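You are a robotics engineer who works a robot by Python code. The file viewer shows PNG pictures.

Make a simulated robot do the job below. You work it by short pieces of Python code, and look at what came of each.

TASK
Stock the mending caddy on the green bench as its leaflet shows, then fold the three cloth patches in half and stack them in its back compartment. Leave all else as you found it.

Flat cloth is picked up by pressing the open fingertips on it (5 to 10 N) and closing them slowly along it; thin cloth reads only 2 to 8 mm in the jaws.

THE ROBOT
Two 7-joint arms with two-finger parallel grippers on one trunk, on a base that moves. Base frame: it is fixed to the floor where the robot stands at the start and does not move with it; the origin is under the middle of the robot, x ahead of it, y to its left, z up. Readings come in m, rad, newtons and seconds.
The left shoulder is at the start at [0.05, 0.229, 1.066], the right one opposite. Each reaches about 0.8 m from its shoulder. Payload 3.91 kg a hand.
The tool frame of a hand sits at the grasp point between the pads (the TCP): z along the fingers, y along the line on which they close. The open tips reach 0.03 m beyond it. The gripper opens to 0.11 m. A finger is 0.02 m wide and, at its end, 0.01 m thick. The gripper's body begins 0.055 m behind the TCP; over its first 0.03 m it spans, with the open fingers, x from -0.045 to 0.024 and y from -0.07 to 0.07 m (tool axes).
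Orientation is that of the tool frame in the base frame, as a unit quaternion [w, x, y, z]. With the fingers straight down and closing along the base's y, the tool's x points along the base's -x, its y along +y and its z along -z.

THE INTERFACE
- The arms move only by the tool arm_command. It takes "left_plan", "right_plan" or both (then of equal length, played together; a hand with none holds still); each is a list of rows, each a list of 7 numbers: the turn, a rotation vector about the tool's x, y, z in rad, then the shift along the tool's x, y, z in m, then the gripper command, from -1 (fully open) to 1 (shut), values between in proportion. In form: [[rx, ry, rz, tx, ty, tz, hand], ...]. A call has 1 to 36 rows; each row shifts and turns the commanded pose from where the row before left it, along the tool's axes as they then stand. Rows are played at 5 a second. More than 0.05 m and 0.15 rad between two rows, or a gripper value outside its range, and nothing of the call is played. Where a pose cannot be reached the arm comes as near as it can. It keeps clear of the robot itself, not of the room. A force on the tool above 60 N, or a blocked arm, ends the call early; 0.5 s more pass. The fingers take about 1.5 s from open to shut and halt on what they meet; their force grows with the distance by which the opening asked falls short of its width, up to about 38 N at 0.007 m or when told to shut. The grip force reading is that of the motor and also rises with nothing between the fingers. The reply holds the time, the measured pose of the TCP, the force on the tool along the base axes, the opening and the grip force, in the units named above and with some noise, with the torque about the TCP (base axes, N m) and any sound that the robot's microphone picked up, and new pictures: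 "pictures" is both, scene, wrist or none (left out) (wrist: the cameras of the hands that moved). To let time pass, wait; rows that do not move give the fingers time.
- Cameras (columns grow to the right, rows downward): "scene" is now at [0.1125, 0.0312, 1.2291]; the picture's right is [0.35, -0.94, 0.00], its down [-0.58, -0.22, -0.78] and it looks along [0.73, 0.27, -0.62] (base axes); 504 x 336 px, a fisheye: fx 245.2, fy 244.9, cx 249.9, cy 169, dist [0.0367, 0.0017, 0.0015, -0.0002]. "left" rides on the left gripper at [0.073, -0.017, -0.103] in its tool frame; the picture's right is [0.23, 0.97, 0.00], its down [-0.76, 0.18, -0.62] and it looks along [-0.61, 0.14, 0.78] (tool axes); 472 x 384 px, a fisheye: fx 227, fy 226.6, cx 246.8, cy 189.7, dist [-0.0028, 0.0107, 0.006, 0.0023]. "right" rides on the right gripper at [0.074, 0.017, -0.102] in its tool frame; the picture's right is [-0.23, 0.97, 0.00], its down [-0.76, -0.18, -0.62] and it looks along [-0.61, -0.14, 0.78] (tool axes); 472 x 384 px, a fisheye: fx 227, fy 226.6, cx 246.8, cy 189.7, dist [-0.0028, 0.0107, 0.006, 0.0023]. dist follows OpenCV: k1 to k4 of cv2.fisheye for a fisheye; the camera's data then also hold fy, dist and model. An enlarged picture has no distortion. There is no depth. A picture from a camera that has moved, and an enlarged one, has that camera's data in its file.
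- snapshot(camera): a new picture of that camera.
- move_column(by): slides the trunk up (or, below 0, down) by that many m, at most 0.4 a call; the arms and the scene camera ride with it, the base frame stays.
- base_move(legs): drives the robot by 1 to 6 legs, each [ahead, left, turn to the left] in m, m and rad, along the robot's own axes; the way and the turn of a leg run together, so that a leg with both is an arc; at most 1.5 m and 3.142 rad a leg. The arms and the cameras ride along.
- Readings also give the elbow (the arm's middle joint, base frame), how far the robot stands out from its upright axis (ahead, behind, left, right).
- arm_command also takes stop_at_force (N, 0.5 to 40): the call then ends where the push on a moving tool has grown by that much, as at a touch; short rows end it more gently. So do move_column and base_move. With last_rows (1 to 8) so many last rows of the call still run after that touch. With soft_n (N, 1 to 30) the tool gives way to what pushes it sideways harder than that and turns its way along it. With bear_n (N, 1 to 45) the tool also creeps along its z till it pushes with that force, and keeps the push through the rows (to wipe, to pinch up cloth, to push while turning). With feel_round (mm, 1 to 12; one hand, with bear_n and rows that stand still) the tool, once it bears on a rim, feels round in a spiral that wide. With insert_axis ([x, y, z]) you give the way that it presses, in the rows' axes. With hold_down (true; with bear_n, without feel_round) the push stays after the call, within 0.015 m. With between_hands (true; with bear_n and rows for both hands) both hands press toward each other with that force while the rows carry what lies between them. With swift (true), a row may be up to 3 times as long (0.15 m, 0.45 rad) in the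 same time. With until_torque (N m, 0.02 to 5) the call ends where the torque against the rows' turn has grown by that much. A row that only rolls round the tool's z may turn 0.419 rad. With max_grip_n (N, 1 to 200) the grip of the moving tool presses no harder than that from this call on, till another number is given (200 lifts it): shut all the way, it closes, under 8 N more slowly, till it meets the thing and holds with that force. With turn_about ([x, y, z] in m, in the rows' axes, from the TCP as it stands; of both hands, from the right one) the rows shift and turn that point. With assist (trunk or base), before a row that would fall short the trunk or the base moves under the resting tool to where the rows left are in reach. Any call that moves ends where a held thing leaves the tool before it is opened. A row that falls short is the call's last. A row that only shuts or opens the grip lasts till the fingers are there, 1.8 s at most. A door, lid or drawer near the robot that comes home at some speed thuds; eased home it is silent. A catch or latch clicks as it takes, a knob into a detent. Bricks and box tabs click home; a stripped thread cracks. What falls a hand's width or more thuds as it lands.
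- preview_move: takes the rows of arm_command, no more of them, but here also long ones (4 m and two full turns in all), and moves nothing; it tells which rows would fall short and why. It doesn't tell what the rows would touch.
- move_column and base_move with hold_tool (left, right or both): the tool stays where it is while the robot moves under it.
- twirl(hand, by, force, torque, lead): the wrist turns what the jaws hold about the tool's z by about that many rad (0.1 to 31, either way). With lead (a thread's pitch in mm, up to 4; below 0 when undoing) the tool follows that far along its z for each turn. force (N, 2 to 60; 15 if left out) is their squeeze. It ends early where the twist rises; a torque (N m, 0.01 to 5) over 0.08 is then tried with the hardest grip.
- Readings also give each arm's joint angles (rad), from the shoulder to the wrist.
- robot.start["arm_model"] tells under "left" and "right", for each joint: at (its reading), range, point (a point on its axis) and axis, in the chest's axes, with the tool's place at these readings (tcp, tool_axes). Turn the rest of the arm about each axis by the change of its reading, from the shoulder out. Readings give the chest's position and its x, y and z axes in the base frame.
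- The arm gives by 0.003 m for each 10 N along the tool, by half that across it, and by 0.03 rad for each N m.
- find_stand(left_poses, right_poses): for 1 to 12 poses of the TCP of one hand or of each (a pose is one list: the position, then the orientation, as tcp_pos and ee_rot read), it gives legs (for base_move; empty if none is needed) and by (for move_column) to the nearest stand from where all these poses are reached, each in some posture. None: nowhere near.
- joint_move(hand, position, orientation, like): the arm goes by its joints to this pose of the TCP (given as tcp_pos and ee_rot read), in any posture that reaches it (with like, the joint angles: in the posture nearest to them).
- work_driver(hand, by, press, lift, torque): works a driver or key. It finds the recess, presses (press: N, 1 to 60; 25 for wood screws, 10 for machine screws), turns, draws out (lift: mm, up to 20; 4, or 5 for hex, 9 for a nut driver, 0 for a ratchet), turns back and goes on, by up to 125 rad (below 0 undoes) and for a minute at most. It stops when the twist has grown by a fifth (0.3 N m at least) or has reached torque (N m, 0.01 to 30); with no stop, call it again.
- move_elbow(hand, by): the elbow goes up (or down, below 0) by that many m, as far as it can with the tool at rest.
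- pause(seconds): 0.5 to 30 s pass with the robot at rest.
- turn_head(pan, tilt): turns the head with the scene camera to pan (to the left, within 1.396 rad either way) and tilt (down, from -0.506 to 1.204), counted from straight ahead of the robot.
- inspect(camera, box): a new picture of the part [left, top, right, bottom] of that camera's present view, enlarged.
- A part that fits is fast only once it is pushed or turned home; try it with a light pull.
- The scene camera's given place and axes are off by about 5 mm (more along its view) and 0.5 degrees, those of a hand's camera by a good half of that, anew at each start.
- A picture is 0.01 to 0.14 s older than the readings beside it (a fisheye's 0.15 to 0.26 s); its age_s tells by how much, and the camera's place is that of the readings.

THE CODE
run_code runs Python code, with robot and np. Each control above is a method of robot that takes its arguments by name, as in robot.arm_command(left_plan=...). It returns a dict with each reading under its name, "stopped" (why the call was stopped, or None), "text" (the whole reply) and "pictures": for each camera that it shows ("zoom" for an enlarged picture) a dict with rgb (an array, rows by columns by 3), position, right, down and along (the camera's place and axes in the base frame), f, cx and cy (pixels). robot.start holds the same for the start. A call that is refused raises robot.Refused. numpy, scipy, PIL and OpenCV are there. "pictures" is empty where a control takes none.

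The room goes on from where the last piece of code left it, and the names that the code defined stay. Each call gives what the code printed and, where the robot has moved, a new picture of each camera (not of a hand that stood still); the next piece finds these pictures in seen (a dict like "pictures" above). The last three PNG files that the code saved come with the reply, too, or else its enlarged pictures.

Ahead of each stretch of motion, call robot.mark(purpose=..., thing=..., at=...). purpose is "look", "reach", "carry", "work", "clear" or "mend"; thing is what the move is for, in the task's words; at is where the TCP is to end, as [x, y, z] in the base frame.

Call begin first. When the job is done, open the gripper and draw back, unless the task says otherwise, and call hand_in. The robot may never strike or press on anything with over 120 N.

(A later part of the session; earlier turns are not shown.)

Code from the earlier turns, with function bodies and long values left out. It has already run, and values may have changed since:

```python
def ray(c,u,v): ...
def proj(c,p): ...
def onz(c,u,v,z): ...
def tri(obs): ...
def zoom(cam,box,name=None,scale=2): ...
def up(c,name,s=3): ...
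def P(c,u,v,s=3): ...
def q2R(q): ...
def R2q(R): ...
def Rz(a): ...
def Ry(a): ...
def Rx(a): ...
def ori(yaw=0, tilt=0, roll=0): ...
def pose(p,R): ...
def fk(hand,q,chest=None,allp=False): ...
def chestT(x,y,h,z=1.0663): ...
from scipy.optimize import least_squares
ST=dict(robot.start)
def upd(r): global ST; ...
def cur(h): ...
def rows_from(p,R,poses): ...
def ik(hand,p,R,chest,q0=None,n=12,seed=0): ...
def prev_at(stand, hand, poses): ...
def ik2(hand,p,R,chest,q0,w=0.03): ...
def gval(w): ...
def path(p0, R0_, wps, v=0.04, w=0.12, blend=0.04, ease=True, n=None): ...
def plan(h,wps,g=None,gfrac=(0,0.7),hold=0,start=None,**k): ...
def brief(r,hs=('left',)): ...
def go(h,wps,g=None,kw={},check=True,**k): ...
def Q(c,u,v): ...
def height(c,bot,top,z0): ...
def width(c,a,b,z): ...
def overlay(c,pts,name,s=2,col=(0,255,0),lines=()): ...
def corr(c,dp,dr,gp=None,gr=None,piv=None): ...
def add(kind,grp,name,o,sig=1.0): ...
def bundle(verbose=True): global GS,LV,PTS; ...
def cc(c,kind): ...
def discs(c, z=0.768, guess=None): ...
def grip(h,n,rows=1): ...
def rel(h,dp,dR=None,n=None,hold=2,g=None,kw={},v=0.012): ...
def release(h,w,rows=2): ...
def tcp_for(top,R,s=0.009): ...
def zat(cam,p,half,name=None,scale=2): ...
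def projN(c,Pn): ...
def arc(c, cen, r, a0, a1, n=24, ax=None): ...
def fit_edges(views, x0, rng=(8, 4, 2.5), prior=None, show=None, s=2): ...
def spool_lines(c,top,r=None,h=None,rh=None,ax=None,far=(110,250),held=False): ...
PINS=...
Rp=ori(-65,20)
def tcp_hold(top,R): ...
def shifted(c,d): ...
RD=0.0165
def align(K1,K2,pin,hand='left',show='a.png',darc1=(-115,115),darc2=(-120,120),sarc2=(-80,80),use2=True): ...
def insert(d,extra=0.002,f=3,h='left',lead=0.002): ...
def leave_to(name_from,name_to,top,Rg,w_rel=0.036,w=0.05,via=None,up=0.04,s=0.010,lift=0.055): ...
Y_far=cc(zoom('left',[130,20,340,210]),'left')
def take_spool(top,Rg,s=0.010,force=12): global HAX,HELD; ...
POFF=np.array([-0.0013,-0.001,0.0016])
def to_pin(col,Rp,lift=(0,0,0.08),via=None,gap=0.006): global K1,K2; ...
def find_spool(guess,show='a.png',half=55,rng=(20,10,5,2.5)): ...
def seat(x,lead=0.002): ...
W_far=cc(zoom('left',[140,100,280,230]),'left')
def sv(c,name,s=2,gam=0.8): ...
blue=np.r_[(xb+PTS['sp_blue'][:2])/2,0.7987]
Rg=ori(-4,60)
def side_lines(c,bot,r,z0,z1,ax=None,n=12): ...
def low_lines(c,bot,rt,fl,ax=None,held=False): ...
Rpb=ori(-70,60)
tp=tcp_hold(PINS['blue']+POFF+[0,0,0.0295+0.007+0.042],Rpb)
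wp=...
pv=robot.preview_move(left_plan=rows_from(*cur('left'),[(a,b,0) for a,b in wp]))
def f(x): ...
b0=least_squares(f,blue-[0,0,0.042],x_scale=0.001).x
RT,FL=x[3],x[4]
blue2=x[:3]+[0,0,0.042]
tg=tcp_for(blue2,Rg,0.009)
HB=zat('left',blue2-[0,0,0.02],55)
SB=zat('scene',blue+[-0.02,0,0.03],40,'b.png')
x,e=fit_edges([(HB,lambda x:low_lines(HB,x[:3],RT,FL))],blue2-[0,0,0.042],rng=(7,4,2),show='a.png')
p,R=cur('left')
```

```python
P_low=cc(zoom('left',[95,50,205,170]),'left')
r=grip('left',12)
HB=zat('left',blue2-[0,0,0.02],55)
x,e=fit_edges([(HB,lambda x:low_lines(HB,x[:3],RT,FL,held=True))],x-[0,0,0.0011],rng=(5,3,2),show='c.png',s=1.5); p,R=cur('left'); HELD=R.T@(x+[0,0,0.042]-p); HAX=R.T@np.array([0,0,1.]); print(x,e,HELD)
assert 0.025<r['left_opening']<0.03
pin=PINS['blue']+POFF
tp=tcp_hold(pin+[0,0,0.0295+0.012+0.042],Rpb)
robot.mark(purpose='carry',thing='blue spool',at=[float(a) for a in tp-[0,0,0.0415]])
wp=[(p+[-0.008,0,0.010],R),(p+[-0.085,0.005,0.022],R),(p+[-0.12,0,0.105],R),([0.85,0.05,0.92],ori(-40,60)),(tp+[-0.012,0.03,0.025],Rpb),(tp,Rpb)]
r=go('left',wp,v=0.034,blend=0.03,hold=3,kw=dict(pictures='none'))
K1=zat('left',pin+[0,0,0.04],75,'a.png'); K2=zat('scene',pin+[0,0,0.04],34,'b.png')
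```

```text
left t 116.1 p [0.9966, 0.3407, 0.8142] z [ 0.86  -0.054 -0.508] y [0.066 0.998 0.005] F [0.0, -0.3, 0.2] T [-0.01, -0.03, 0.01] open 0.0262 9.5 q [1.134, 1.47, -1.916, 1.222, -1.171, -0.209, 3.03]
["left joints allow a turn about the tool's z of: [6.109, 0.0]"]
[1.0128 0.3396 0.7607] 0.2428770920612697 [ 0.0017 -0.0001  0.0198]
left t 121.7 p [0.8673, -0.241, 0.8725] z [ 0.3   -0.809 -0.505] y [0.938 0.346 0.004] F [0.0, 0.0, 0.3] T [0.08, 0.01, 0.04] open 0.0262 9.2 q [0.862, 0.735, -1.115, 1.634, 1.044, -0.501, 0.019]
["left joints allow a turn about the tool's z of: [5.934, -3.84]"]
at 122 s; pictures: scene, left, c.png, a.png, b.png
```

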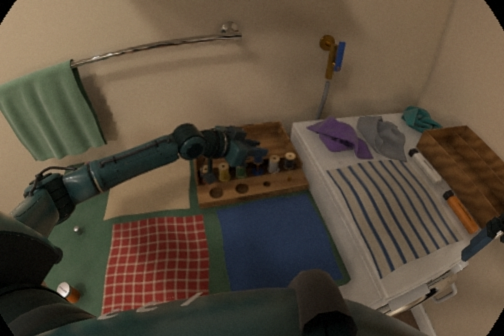

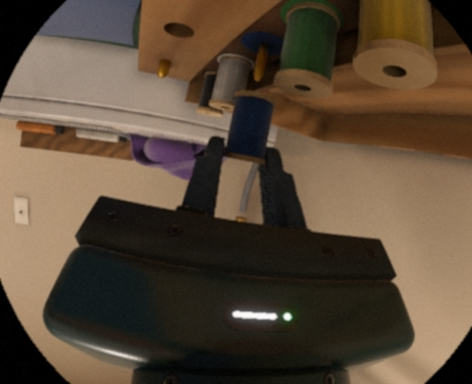

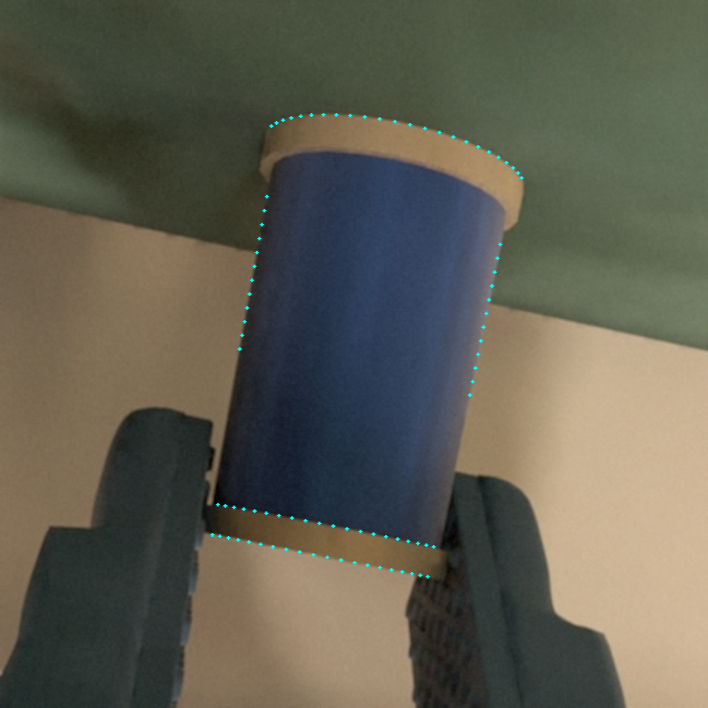

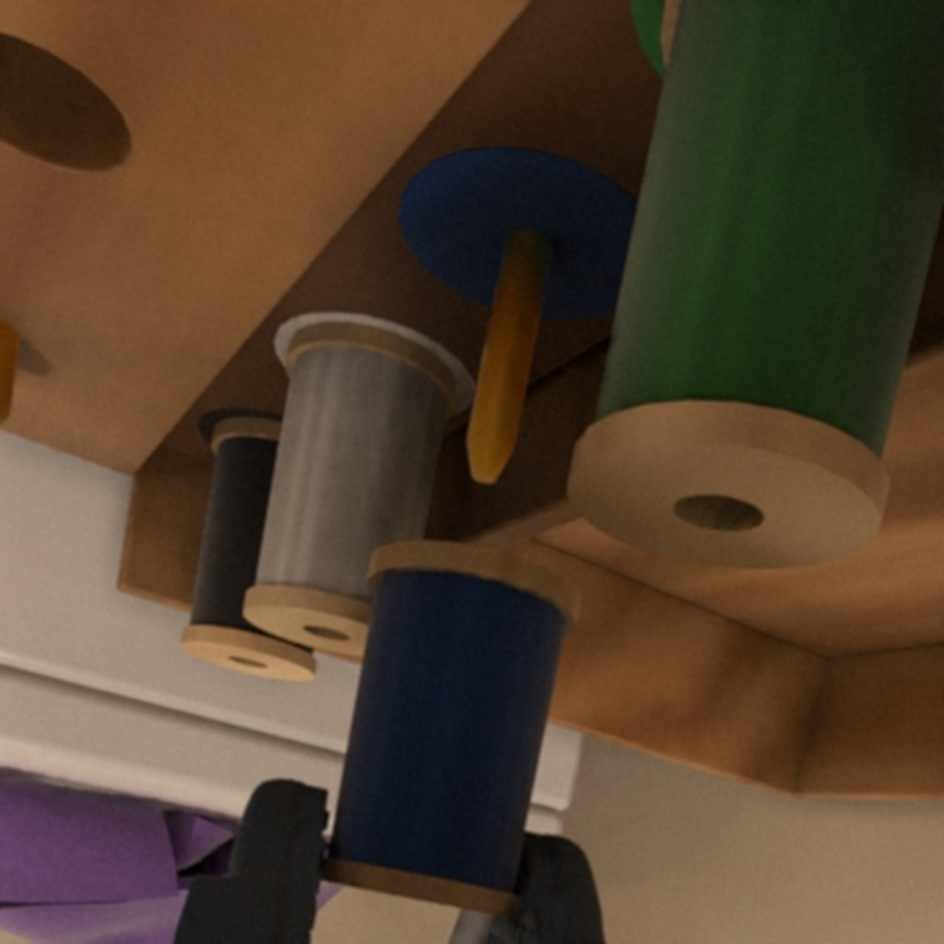

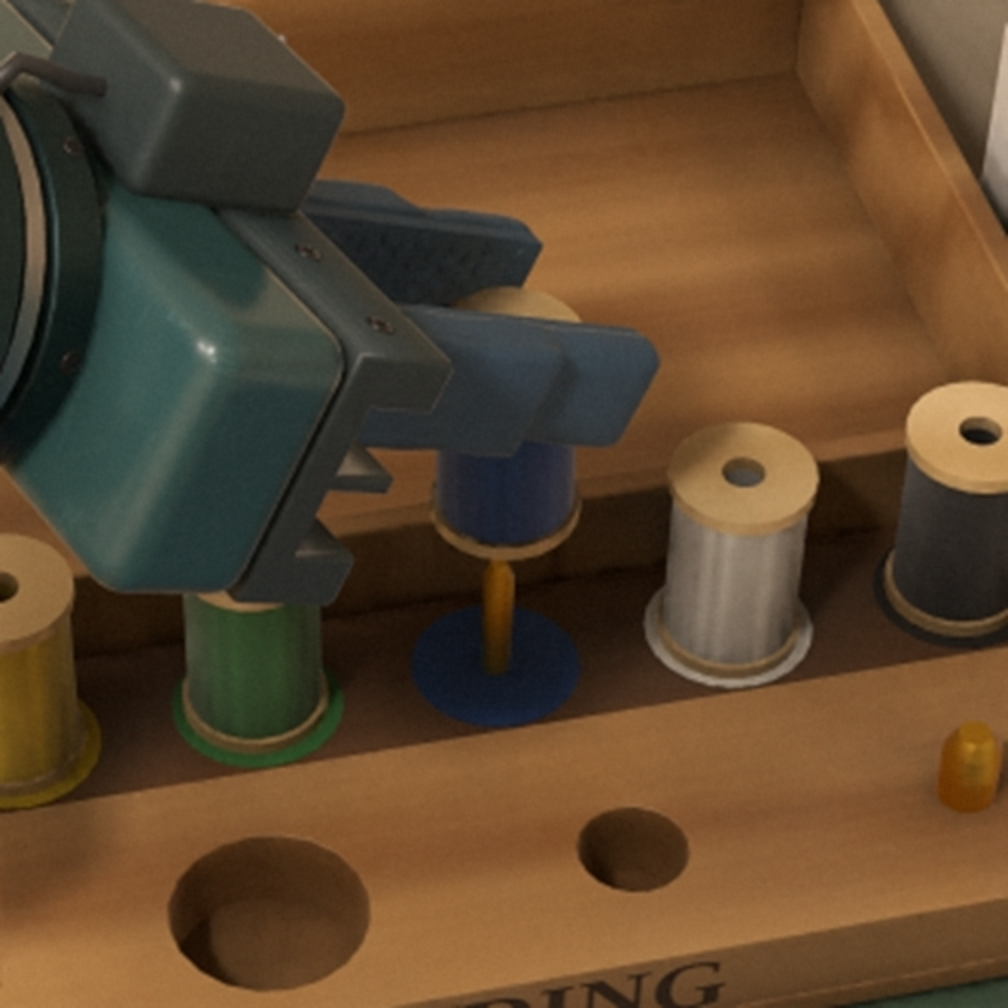

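```python
p,R=cur('left'); top=p+R@HELD; ax=R@HAX; bot=top-ax*0.042
tipw,_=tri([Q(K1,485,478),Q(K2,499,564)]); print('tip',tipw,_)
def A(x): return np.array([x[6],x[7],1.])/np.linalg.norm([x[6],x[7],1.])
def f1(x): return low_lines(K1,x[3:6],RT,FL,A(x),held=True)+[arc(K1,x[:3],RD,-60,110,30)]+side_lines(K1,x[:3],0.003,0.008,0.023)
def f2(x): return [arc(K2,x[3:6]+x[8:11],0.014,-80,80,30,A(x)),arc(K2,x[:3]+x[8:11],RD,-120,120,40)]+side_lines(K2,x[:3]+x[8:11],0.003,0.006,0.022)
pb_=tri([Q(K1,527,236),Q(K2,496,665)]); print(pb_)
x,e=fit_edges([(K1,f1),(K2,f2)],np.r_[pb_[0],bot,ax[:2],0,0,0],rng=(7,4,2.5,2),prior=lambda x:np.r_[(x[6:8]-ax[:2])/0.03,x[8:11]/0.005],show='a.png',s=1.5)
print(x,e,'pin-bottom',x[:3]-x[3:6],bot)
```

```text
tip [ 0.869  -0.2527  0.8073] [array([-2.3, -4.3]), array([-0.7, -2.9])]
(array([ 0.869 , -0.2532,  0.7791]), [array([-1.4, -3.7]), array([-0.2, -2.1])])
[ 0.8704 -0.2544  0.7776  0.8732 -0.2567  0.8189 -0.0025 -0.0024 -0.0012  0.0013  0.0002] 0.23632283318688585 pin-bottom [-0.0027  0.0023 -0.0413] [ 0.8729 -0.2564  0.819 ]
at 122 s; pictures: a.png
```

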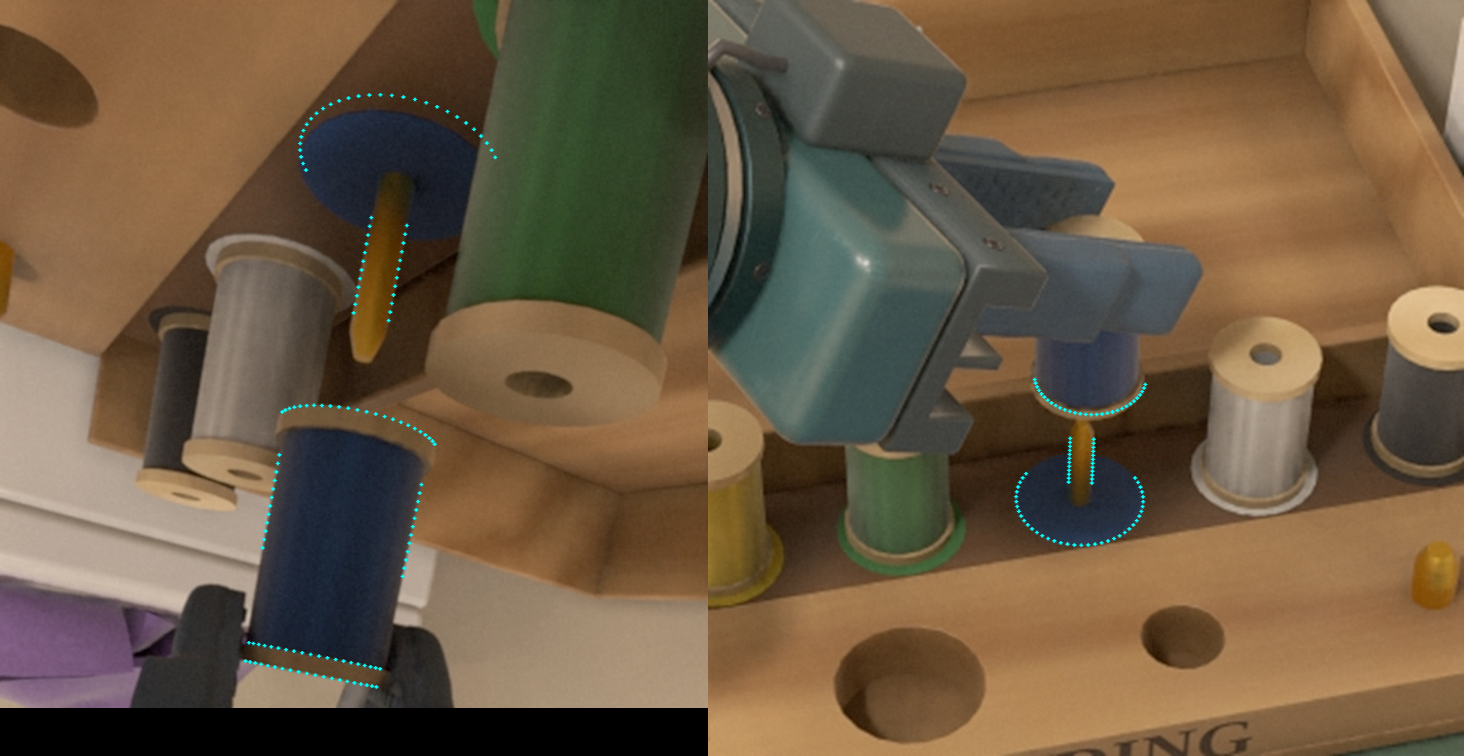

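```python
x0=x.copy(); x0[2]+=0.0022; x0[10]-=0.0022
x,e=fit_edges([(K1,f1),(K2,f2)],x0,rng=(3,2.5,2),prior=lambda x:np.r_[(x[6:8]-ax[:2])/0.03,x[8:11]/0.005],show='a.png',s=1.5)
print(x,e,'pin-bottom',x[:3]-x[3:6],bot)
```

```text
[ 0.8711 -0.2556  0.7787  0.8732 -0.2567  0.8189 -0.0039  0.0011 -0.0021  0.0025 -0.0006] 0.1831125297739032 pin-bottom [-0.0021  0.001  -0.0402] [ 0.8729 -0.2564  0.819 ]
at 122 s; pictures: a.png
```

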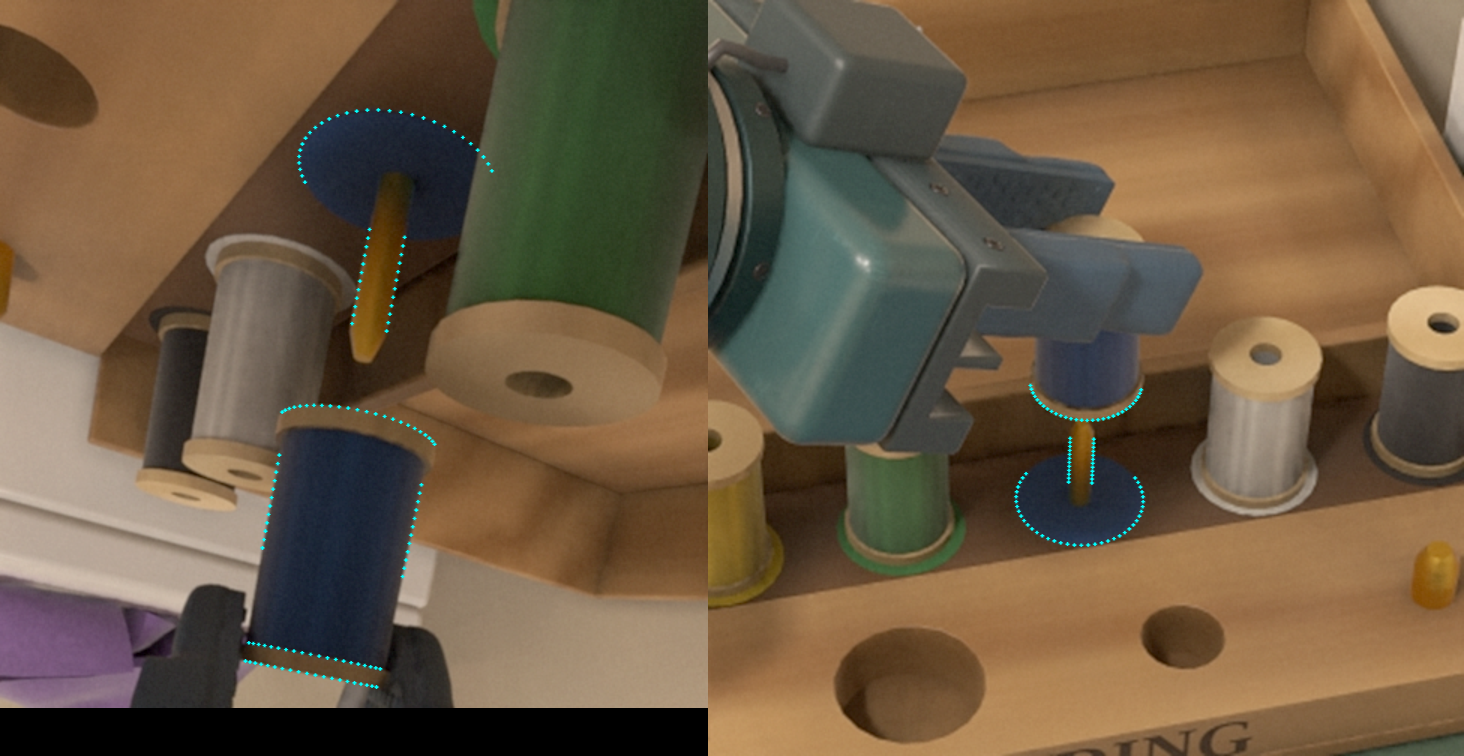

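```python
seat(x)
K4=zat('scene',PINS['blue']+[0,0,0.02],45,'b.png',1.5)
def f(x): 
    return np.r_[proj(W_far,arc(W_far,np.r_[x,0.7567],0.009,0,1,2)[0])-Q(W_far,345,191)[1:],proj(Y_far,arc(Y_far,np.r_[x,0.7567],0.009,0,1,2)[0])-Q(Y_far,357,218)[1:]]
m0=least_squares(f,[0.91,0.23],x_scale=0.001).x; print(m0)
def mush_lines(c,bot,rs,rc,h1,h2,ax=None,stem=True,far=(100,140),held=False):
    a=np.array([0,0,1.]) if ax is None else ax
    return [arc(c,bot,rs,-70,70,16,a),arc(c,bot+a*h1,rc,-65,65,30,a)]+(side_lines(c,bot,rs,0.002,0.015,a,8) if stem else [])
fW=lambda x:mush_lines(W_far,x[:3],x[3],x[4],x[5],0)+[arc(W_far,x[:3]+[0,0,x[6]],x[4],-50,50,20)]
fY=lambda x:mush_lines(Y_far,x[:3],x[3],x[4],x[5],0,stem=False)+[arc(Y_far,x[:3]+[0,0,x[6]],x[4],120,240,20)]
xm,e=fit_edges([(W_far,fW),(Y_far,fY)],[*m0,0.7567,0.009,0.0215,0.043,0.046],rng=(10,6,4,2),show='a.png',s=1.5,prior=lambda x:[(x[2]-0.7567)/0.0005]); print(xm,e)
sv(P_low,'c.png')
```

```text
left t 124.8 p [0.8645, -0.2405, 0.8324] z [ 0.3   -0.809 -0.505] y [0.938 0.346 0.004] F [0.3, 0.2, 0.9] T [0.03, 0.04, -0.03] open 0.0262 9.4 q [0.808, 0.707, -1.141, 1.562, 1.044, -0.417, -0.035]
STOPPED stopped in row 12 (left hand): the force on the tool changed by as much as was asked; the commanded pose now lies on the row's line, as far along as the tool got
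["left joints allow a turn about the tool's z of: [5.934, -3.84]", "stopped in row 12 (left hand): the force on the tool changed by as much as was asked; the commanded pose now lies on the row's line, as far along as the tool got"]
went [-0.0028  0.0005 -0.0401] of [-0.0021  0.001  -0.0402]
[0.91   0.2296]
[0.9103 0.2317 0.7567 0.0085 0.0221 0.0431 0.046 ] 0.22099493787784683
at 125 s; pictures: scene, left, b.png, a.png, c.png
```

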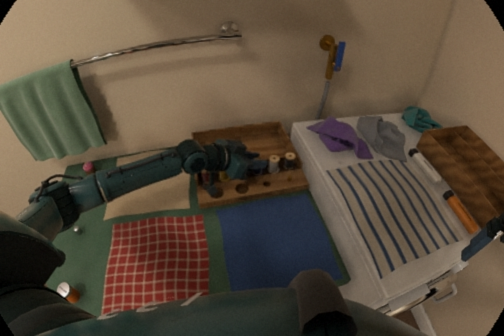

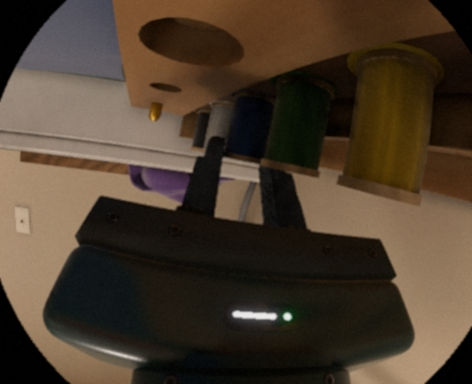

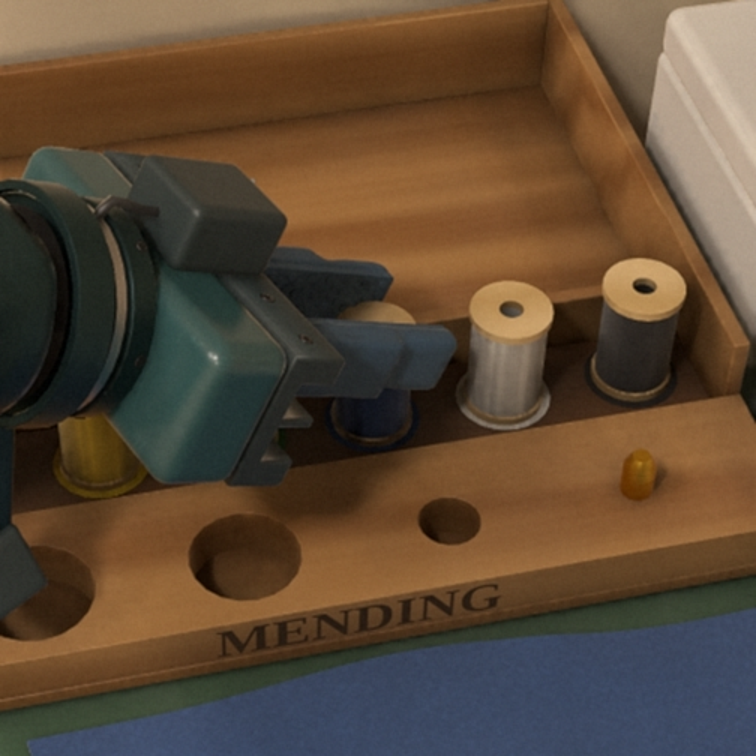

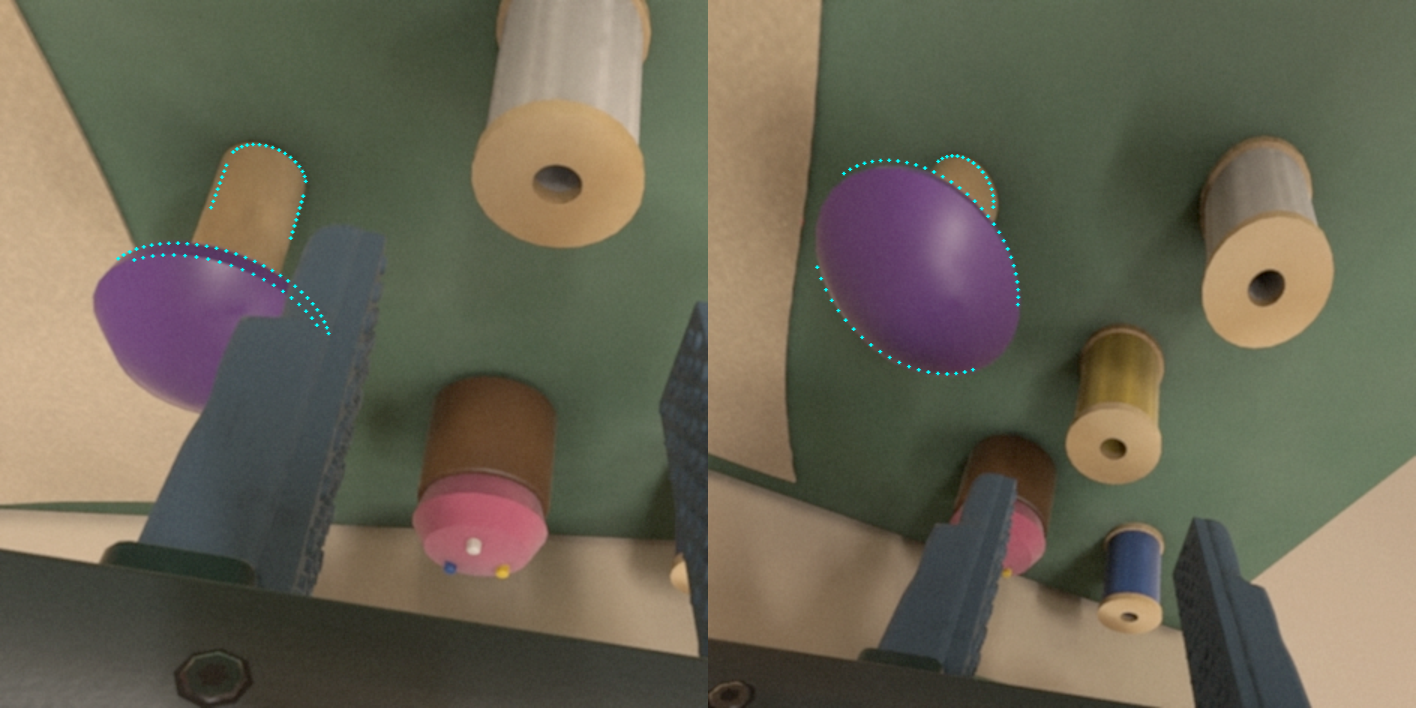

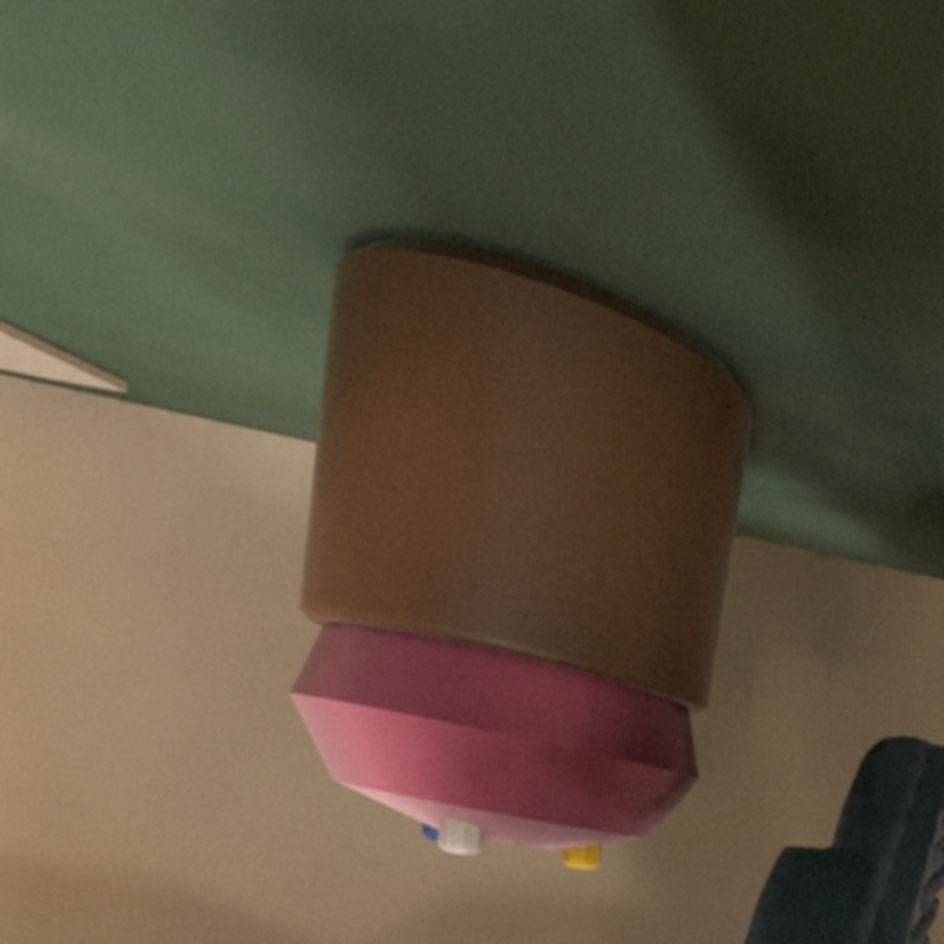

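```python
mush=np.array([0.910,0.231,0.7567])
Rg=ori(-15,20)
r=leave_to('blue spool','darning mushroom',mush+[0,0,0.0475],Rg,w=0.066,via=tcp_for(mush+[0,0,0.0475],Rg)+[-0.03,-0.07,0.075],up=0.042,s=0.011,lift=0.06)
HM=zat('left',mush+[0,0,0.03],60,'a.png')
D13=cc(zoom('scene',[190,150,315,215],'b.png'),'scene')
```

```text
left t 125.4 p [0.8648, -0.2394, 0.8323] z [ 0.3   -0.81  -0.504] y [0.938 0.346 0.002] F [0.4, 0.1, 0.5] T [0.08, 0.03, 0.0] open 0.0363 0.1 q [0.81, 0.71, -1.143, 1.562, 1.047, -0.415, -0.038]
["left joints allow a turn about the tool's z of: [5.934, -3.84]"]
left t 129.1 p [0.904, 0.2324, 0.8618] z [ 0.327 -0.095 -0.94 ] y [ 0.259  0.966 -0.007] F [0.0, -0.3, -0.2] T [0.01, -0.01, 0.0] open 0.0659 0.1 q [0.623, 1.597, -0.951, 1.648, 1.475, -0.906, 0.283]
["left joints allow a turn about the tool's z of: [3.142, -2.618]"]
at 129 s; pictures: scene, left, a.png, b.png
```

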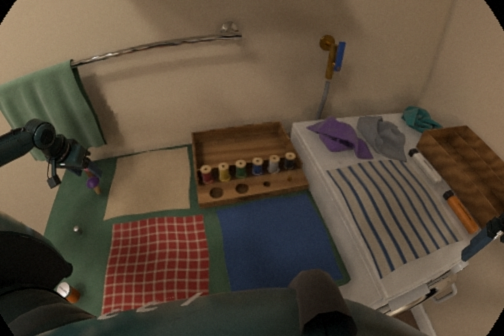

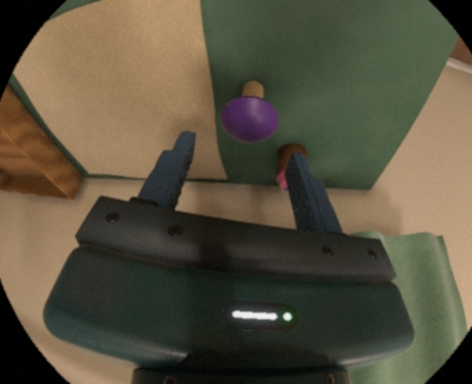

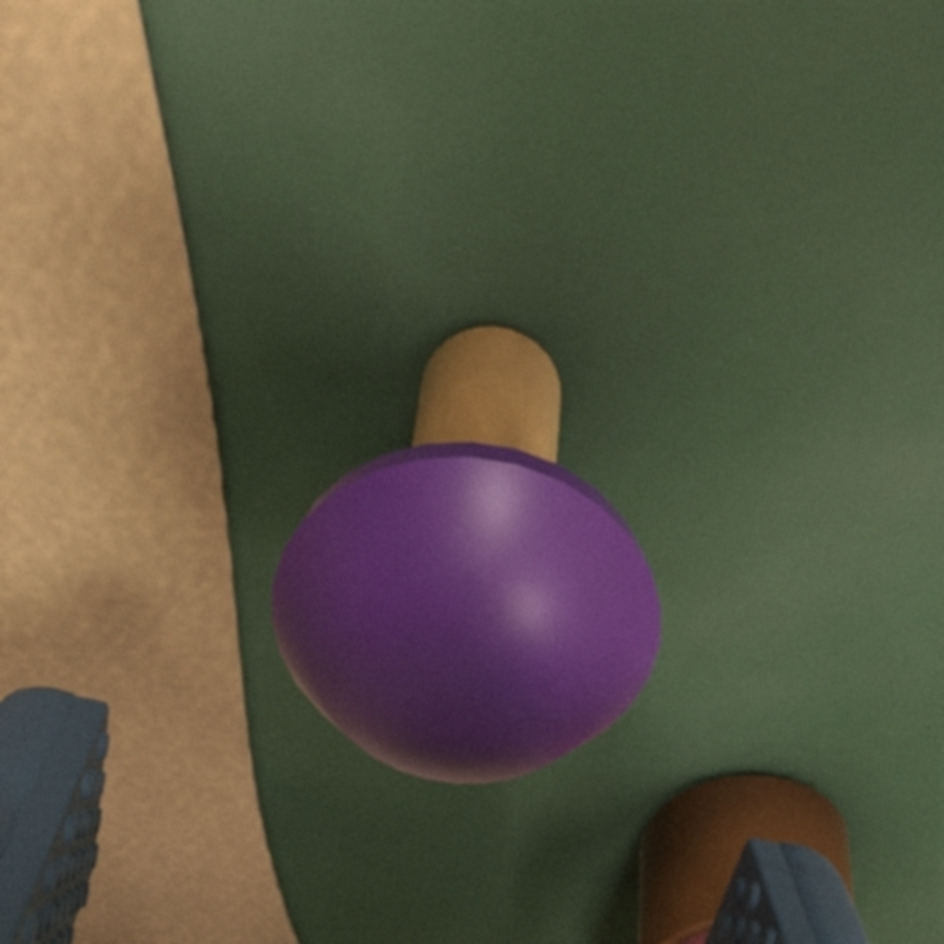

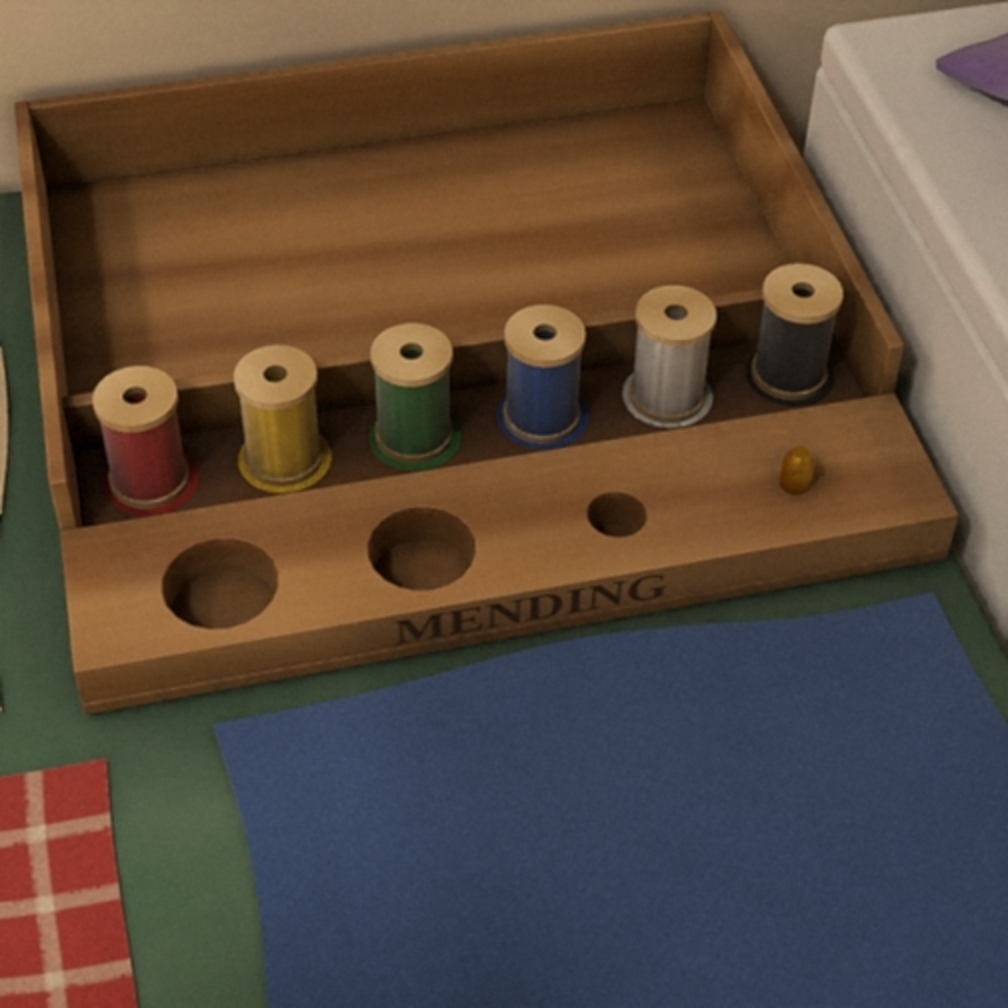

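```python
def mlines(c,bot,rs,rc,h,ax=None,held=False):
    a=np.array([0,0,1.]) if ax is None else ax
    L=[arc(c,bot,rs,-75,75,20,a),arc(c,bot+a*h,rc,-45 if held else -100,45 if held else 100,36,a)]+side_lines(c,bot,rs,0.002,0.012,a,8)
    return L
def f(x): return proj(HM,arc(HM,np.r_[x,0.7567],0.009,0,1,2)[0])-Q(HM,493,326)[1:]
m0=least_squares(f,[0.91,0.23],x_scale=0.001).x
xm,e=fit_edges([(HM,lambda x:mlines(HM,np.r_[x[:2],0.7567],*x[2:]))],[*m0,0.009,0.0218,0.046],rng=(6,4,2),show='a.png',s=1.5); print(xm,e)
HOLE={}
for n,uv,rr in [('h1',(220,584),0.019),('h2',(421,548),0.019),('h3',(617,514),0.010)]:
    h0=onz(*Q(D13,*uv),0.7832); xh,e=fit_edges([(D13,lambda x:[arc(D13,np.r_[x[:2],0.7832],x[2],-180,175,40)])],[*h0[:2],rr],rng=(3,2)); HOLE[n]=np.r_[xh[:2],0.7832]; print(n,xh,e)
print('depth',height(D13,(421,507),(421,507),0.7832)[0], [onz(*Q(D13,423,543),z) for z in (0.763,0.765,0.767)])
mush=np.r_[xm[:2],0.7567]; MR=xm[2:]
tg=tcp_for(mush+[0,0,MR[2]+0.0015],Rg,0.011)
r=go('left',[(tg,Rg)],v=0.012,hold=1,kw=dict(pictures='none'))
HM2=zat('left',mush+[0,0,0.03],65)
x,e=fit_edges([(HM,lambda x:mlines(HM,x[:3],*x[3:6])),(HM2,lambda x:mlines(HM2,x[:3]+x[6:9],*x[3:6]))],[*mush,*MR,0,0,0],rng=(6,4,2),show='b.png',s=1.5,prior=lambda x:np.r_[(x[2]-0.7567)/0.0005,x[6:9]/0.0005]); print(x,e)
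p,R=cur('left'); print('tool',R.T@(x[:3]+x[6:9]+[0,0,x[5]]-p))
```

```text
code54:4: RuntimeWarning: invalid value encountered in arccos
  e1=c['position']-bot; e1=e1-a*(e1@a); dist=np.linalg.norm(e1); e1/=dist; e2=np.cross(a,e1); al=np.arccos(r/dist)
[0.9109 0.2315 0.0092 0.0222 0.0456] 0.05850518936170872
h1 [ 0.8134 -0.1287  0.019 ] 0.04951466911498592
h2 [ 0.8134 -0.1969  0.018 ] 0.11301807004244854
h3 [ 0.8135 -0.2651  0.01  ] 0.033951888143637615
depth [ 0.8311 -0.2004  0.7832] [array([ 0.8319, -0.2009,  0.763 ]), array([ 0.8302, -0.2006,  0.765 ]), array([ 0.8286, -0.2003,  0.767 ])]
left t 130.6 p [0.9049, 0.2332, 0.8206] z [ 0.331 -0.085 -0.94 ] y [0.259 0.966 0.003] F [0.2, -0.4, 0.4] T [0.03, 0.04, 0.0] open 0.0659 0.2 q [0.576, 1.538, -0.988, 1.595, 1.417, -0.826, 0.298]
["left joints allow a turn about the tool's z of: [3.316, -2.618]"]
[ 0.9109  0.2315  0.7567  0.0092  0.0222  0.0457  0.     -0.     -0.0018] 0.19495950562699582
tool [ 0.001  -0.0002  0.0209]
at 131 s; pictures: scene, left, a.png, b.png
```

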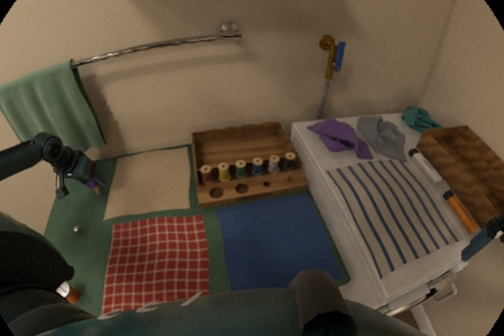

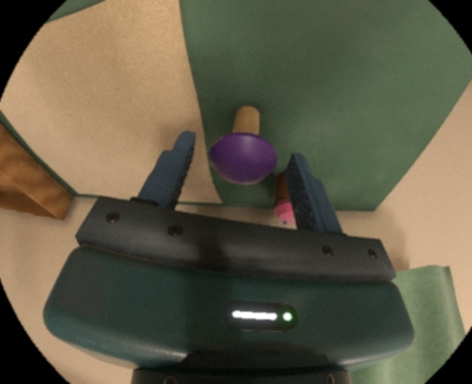

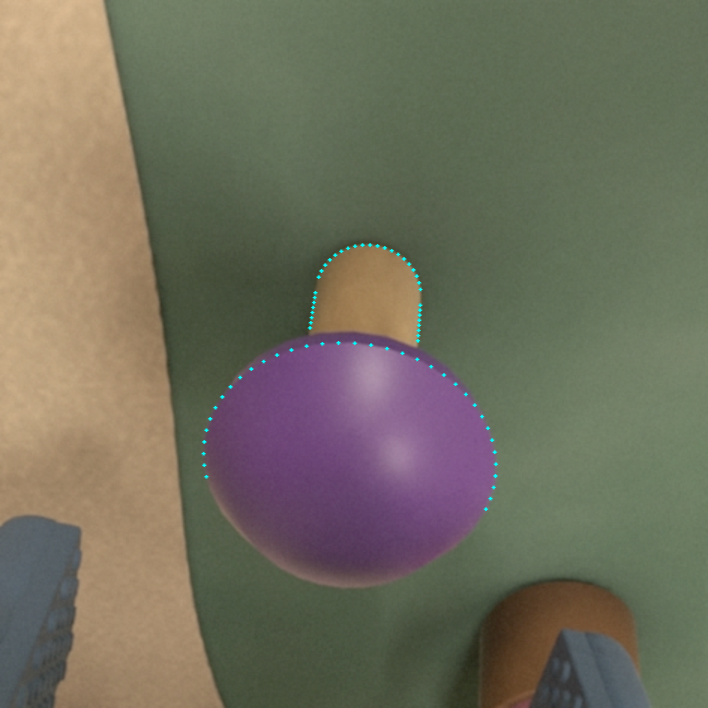

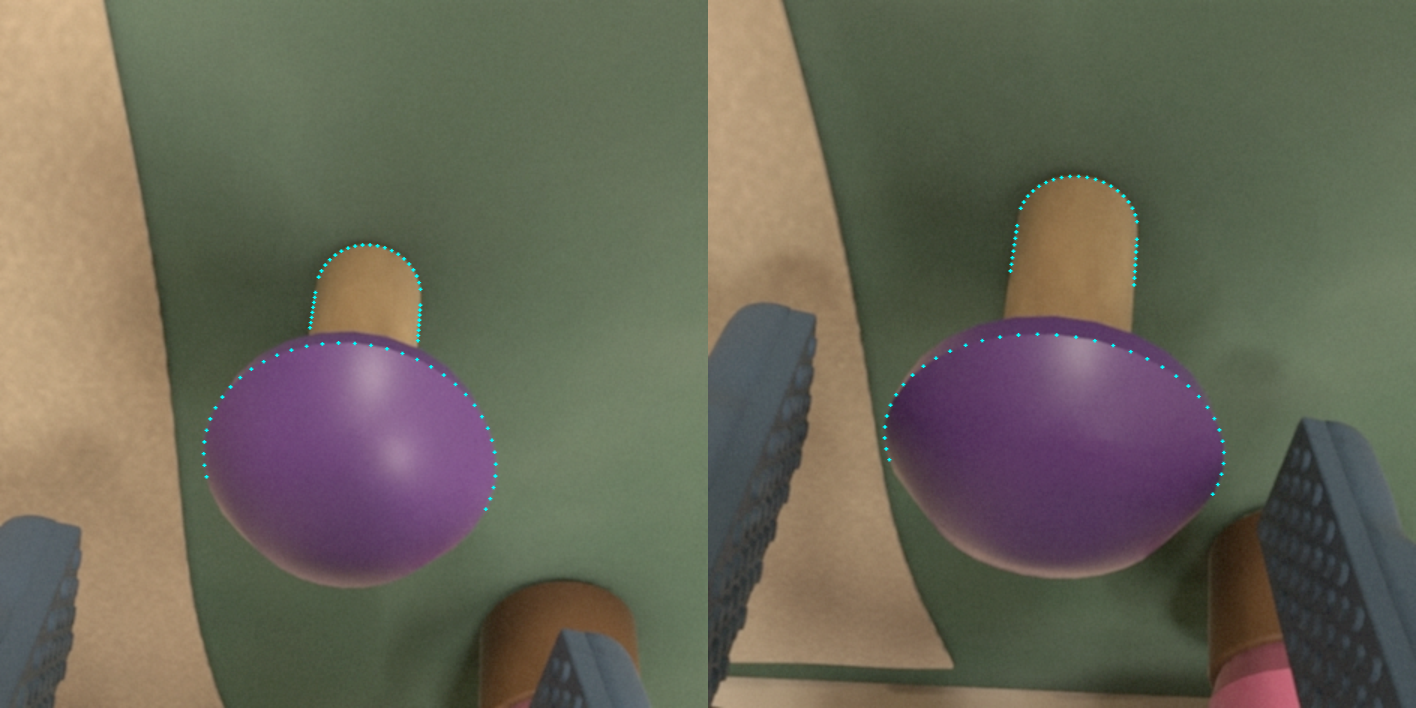

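```python
MR=x[3:6]
r=grip('left',12); assert 0.040<r['left_opening']<0.046
HM3=zat('left',mush+[0,0,0.03],65)
x,e=fit_edges([(HM3,lambda x:mlines(HM3,x[:3],*MR,held=True))],x[:3]+x[6:9],rng=(5,3,2),show='c.png',s=1.5)
p,R=cur('left'); HB_=R.T@(x-p); HAX=R.T@np.array([0,0,1.]); print('bottom in tool',HB_,e)
HOFF=np.array([-0.002,-0.001,0.0012])
def to_hole(name,hole,Rp,wp,gap=0.008):
    global K1,K2
    tp=hole+HOFF+[-0.001,0,gap]-Rp@HB_
    robot.mark(purpose='carry',thing=name,at=[float(a) for a in tp-[0,0,gap+0.019]])
    r=go('left',wp+[(tp+[-0.008,0.025,0.035],Rp),(tp,Rp)],v=0.038,blend=0.03,hold=3,kw=dict(pictures='none'))
    K1=zat('left',hole+[0,0,0.025],62,'a.png'); K2=zat('scene',hole+[0,0,0.025],28,'b.png')
to_hole('darning mushroom',HOLE['h3'],Rp,[(p+[-0.015,0,0.085],R)])
```

```text
left t 132.7 p [0.9053, 0.2332, 0.8205] z [ 0.334 -0.086 -0.939] y [0.261 0.965 0.004] F [0.2, -0.4, 0.0] T [0.02, 0.02, 0.01] open 0.0426 10.9 q [0.572, 1.539, -0.99, 1.597, 1.412, -0.817, 0.302]
["left joints allow a turn about the tool's z of: [3.316, -2.618]"]
bottom in tool [0.0149 0.0005 0.068 ] 0.22057084430035623
left t 137.0 p [0.8067, -0.2583, 0.8608] z [ 0.145 -0.312 -0.939] y [ 0.907  0.422 -0.001] F [0.4, 0.0, -0.2] T [0.0, 0.06, 0.0] open 0.0426 11.0 q [1.049, 0.449, -1.147, 1.567, 0.998, -1.393, 0.288]
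["left joints allow a turn about the tool's z of: [3.491, -3.491]"]
at 137 s; pictures: scene, left, c.png, a.png, b.png
```

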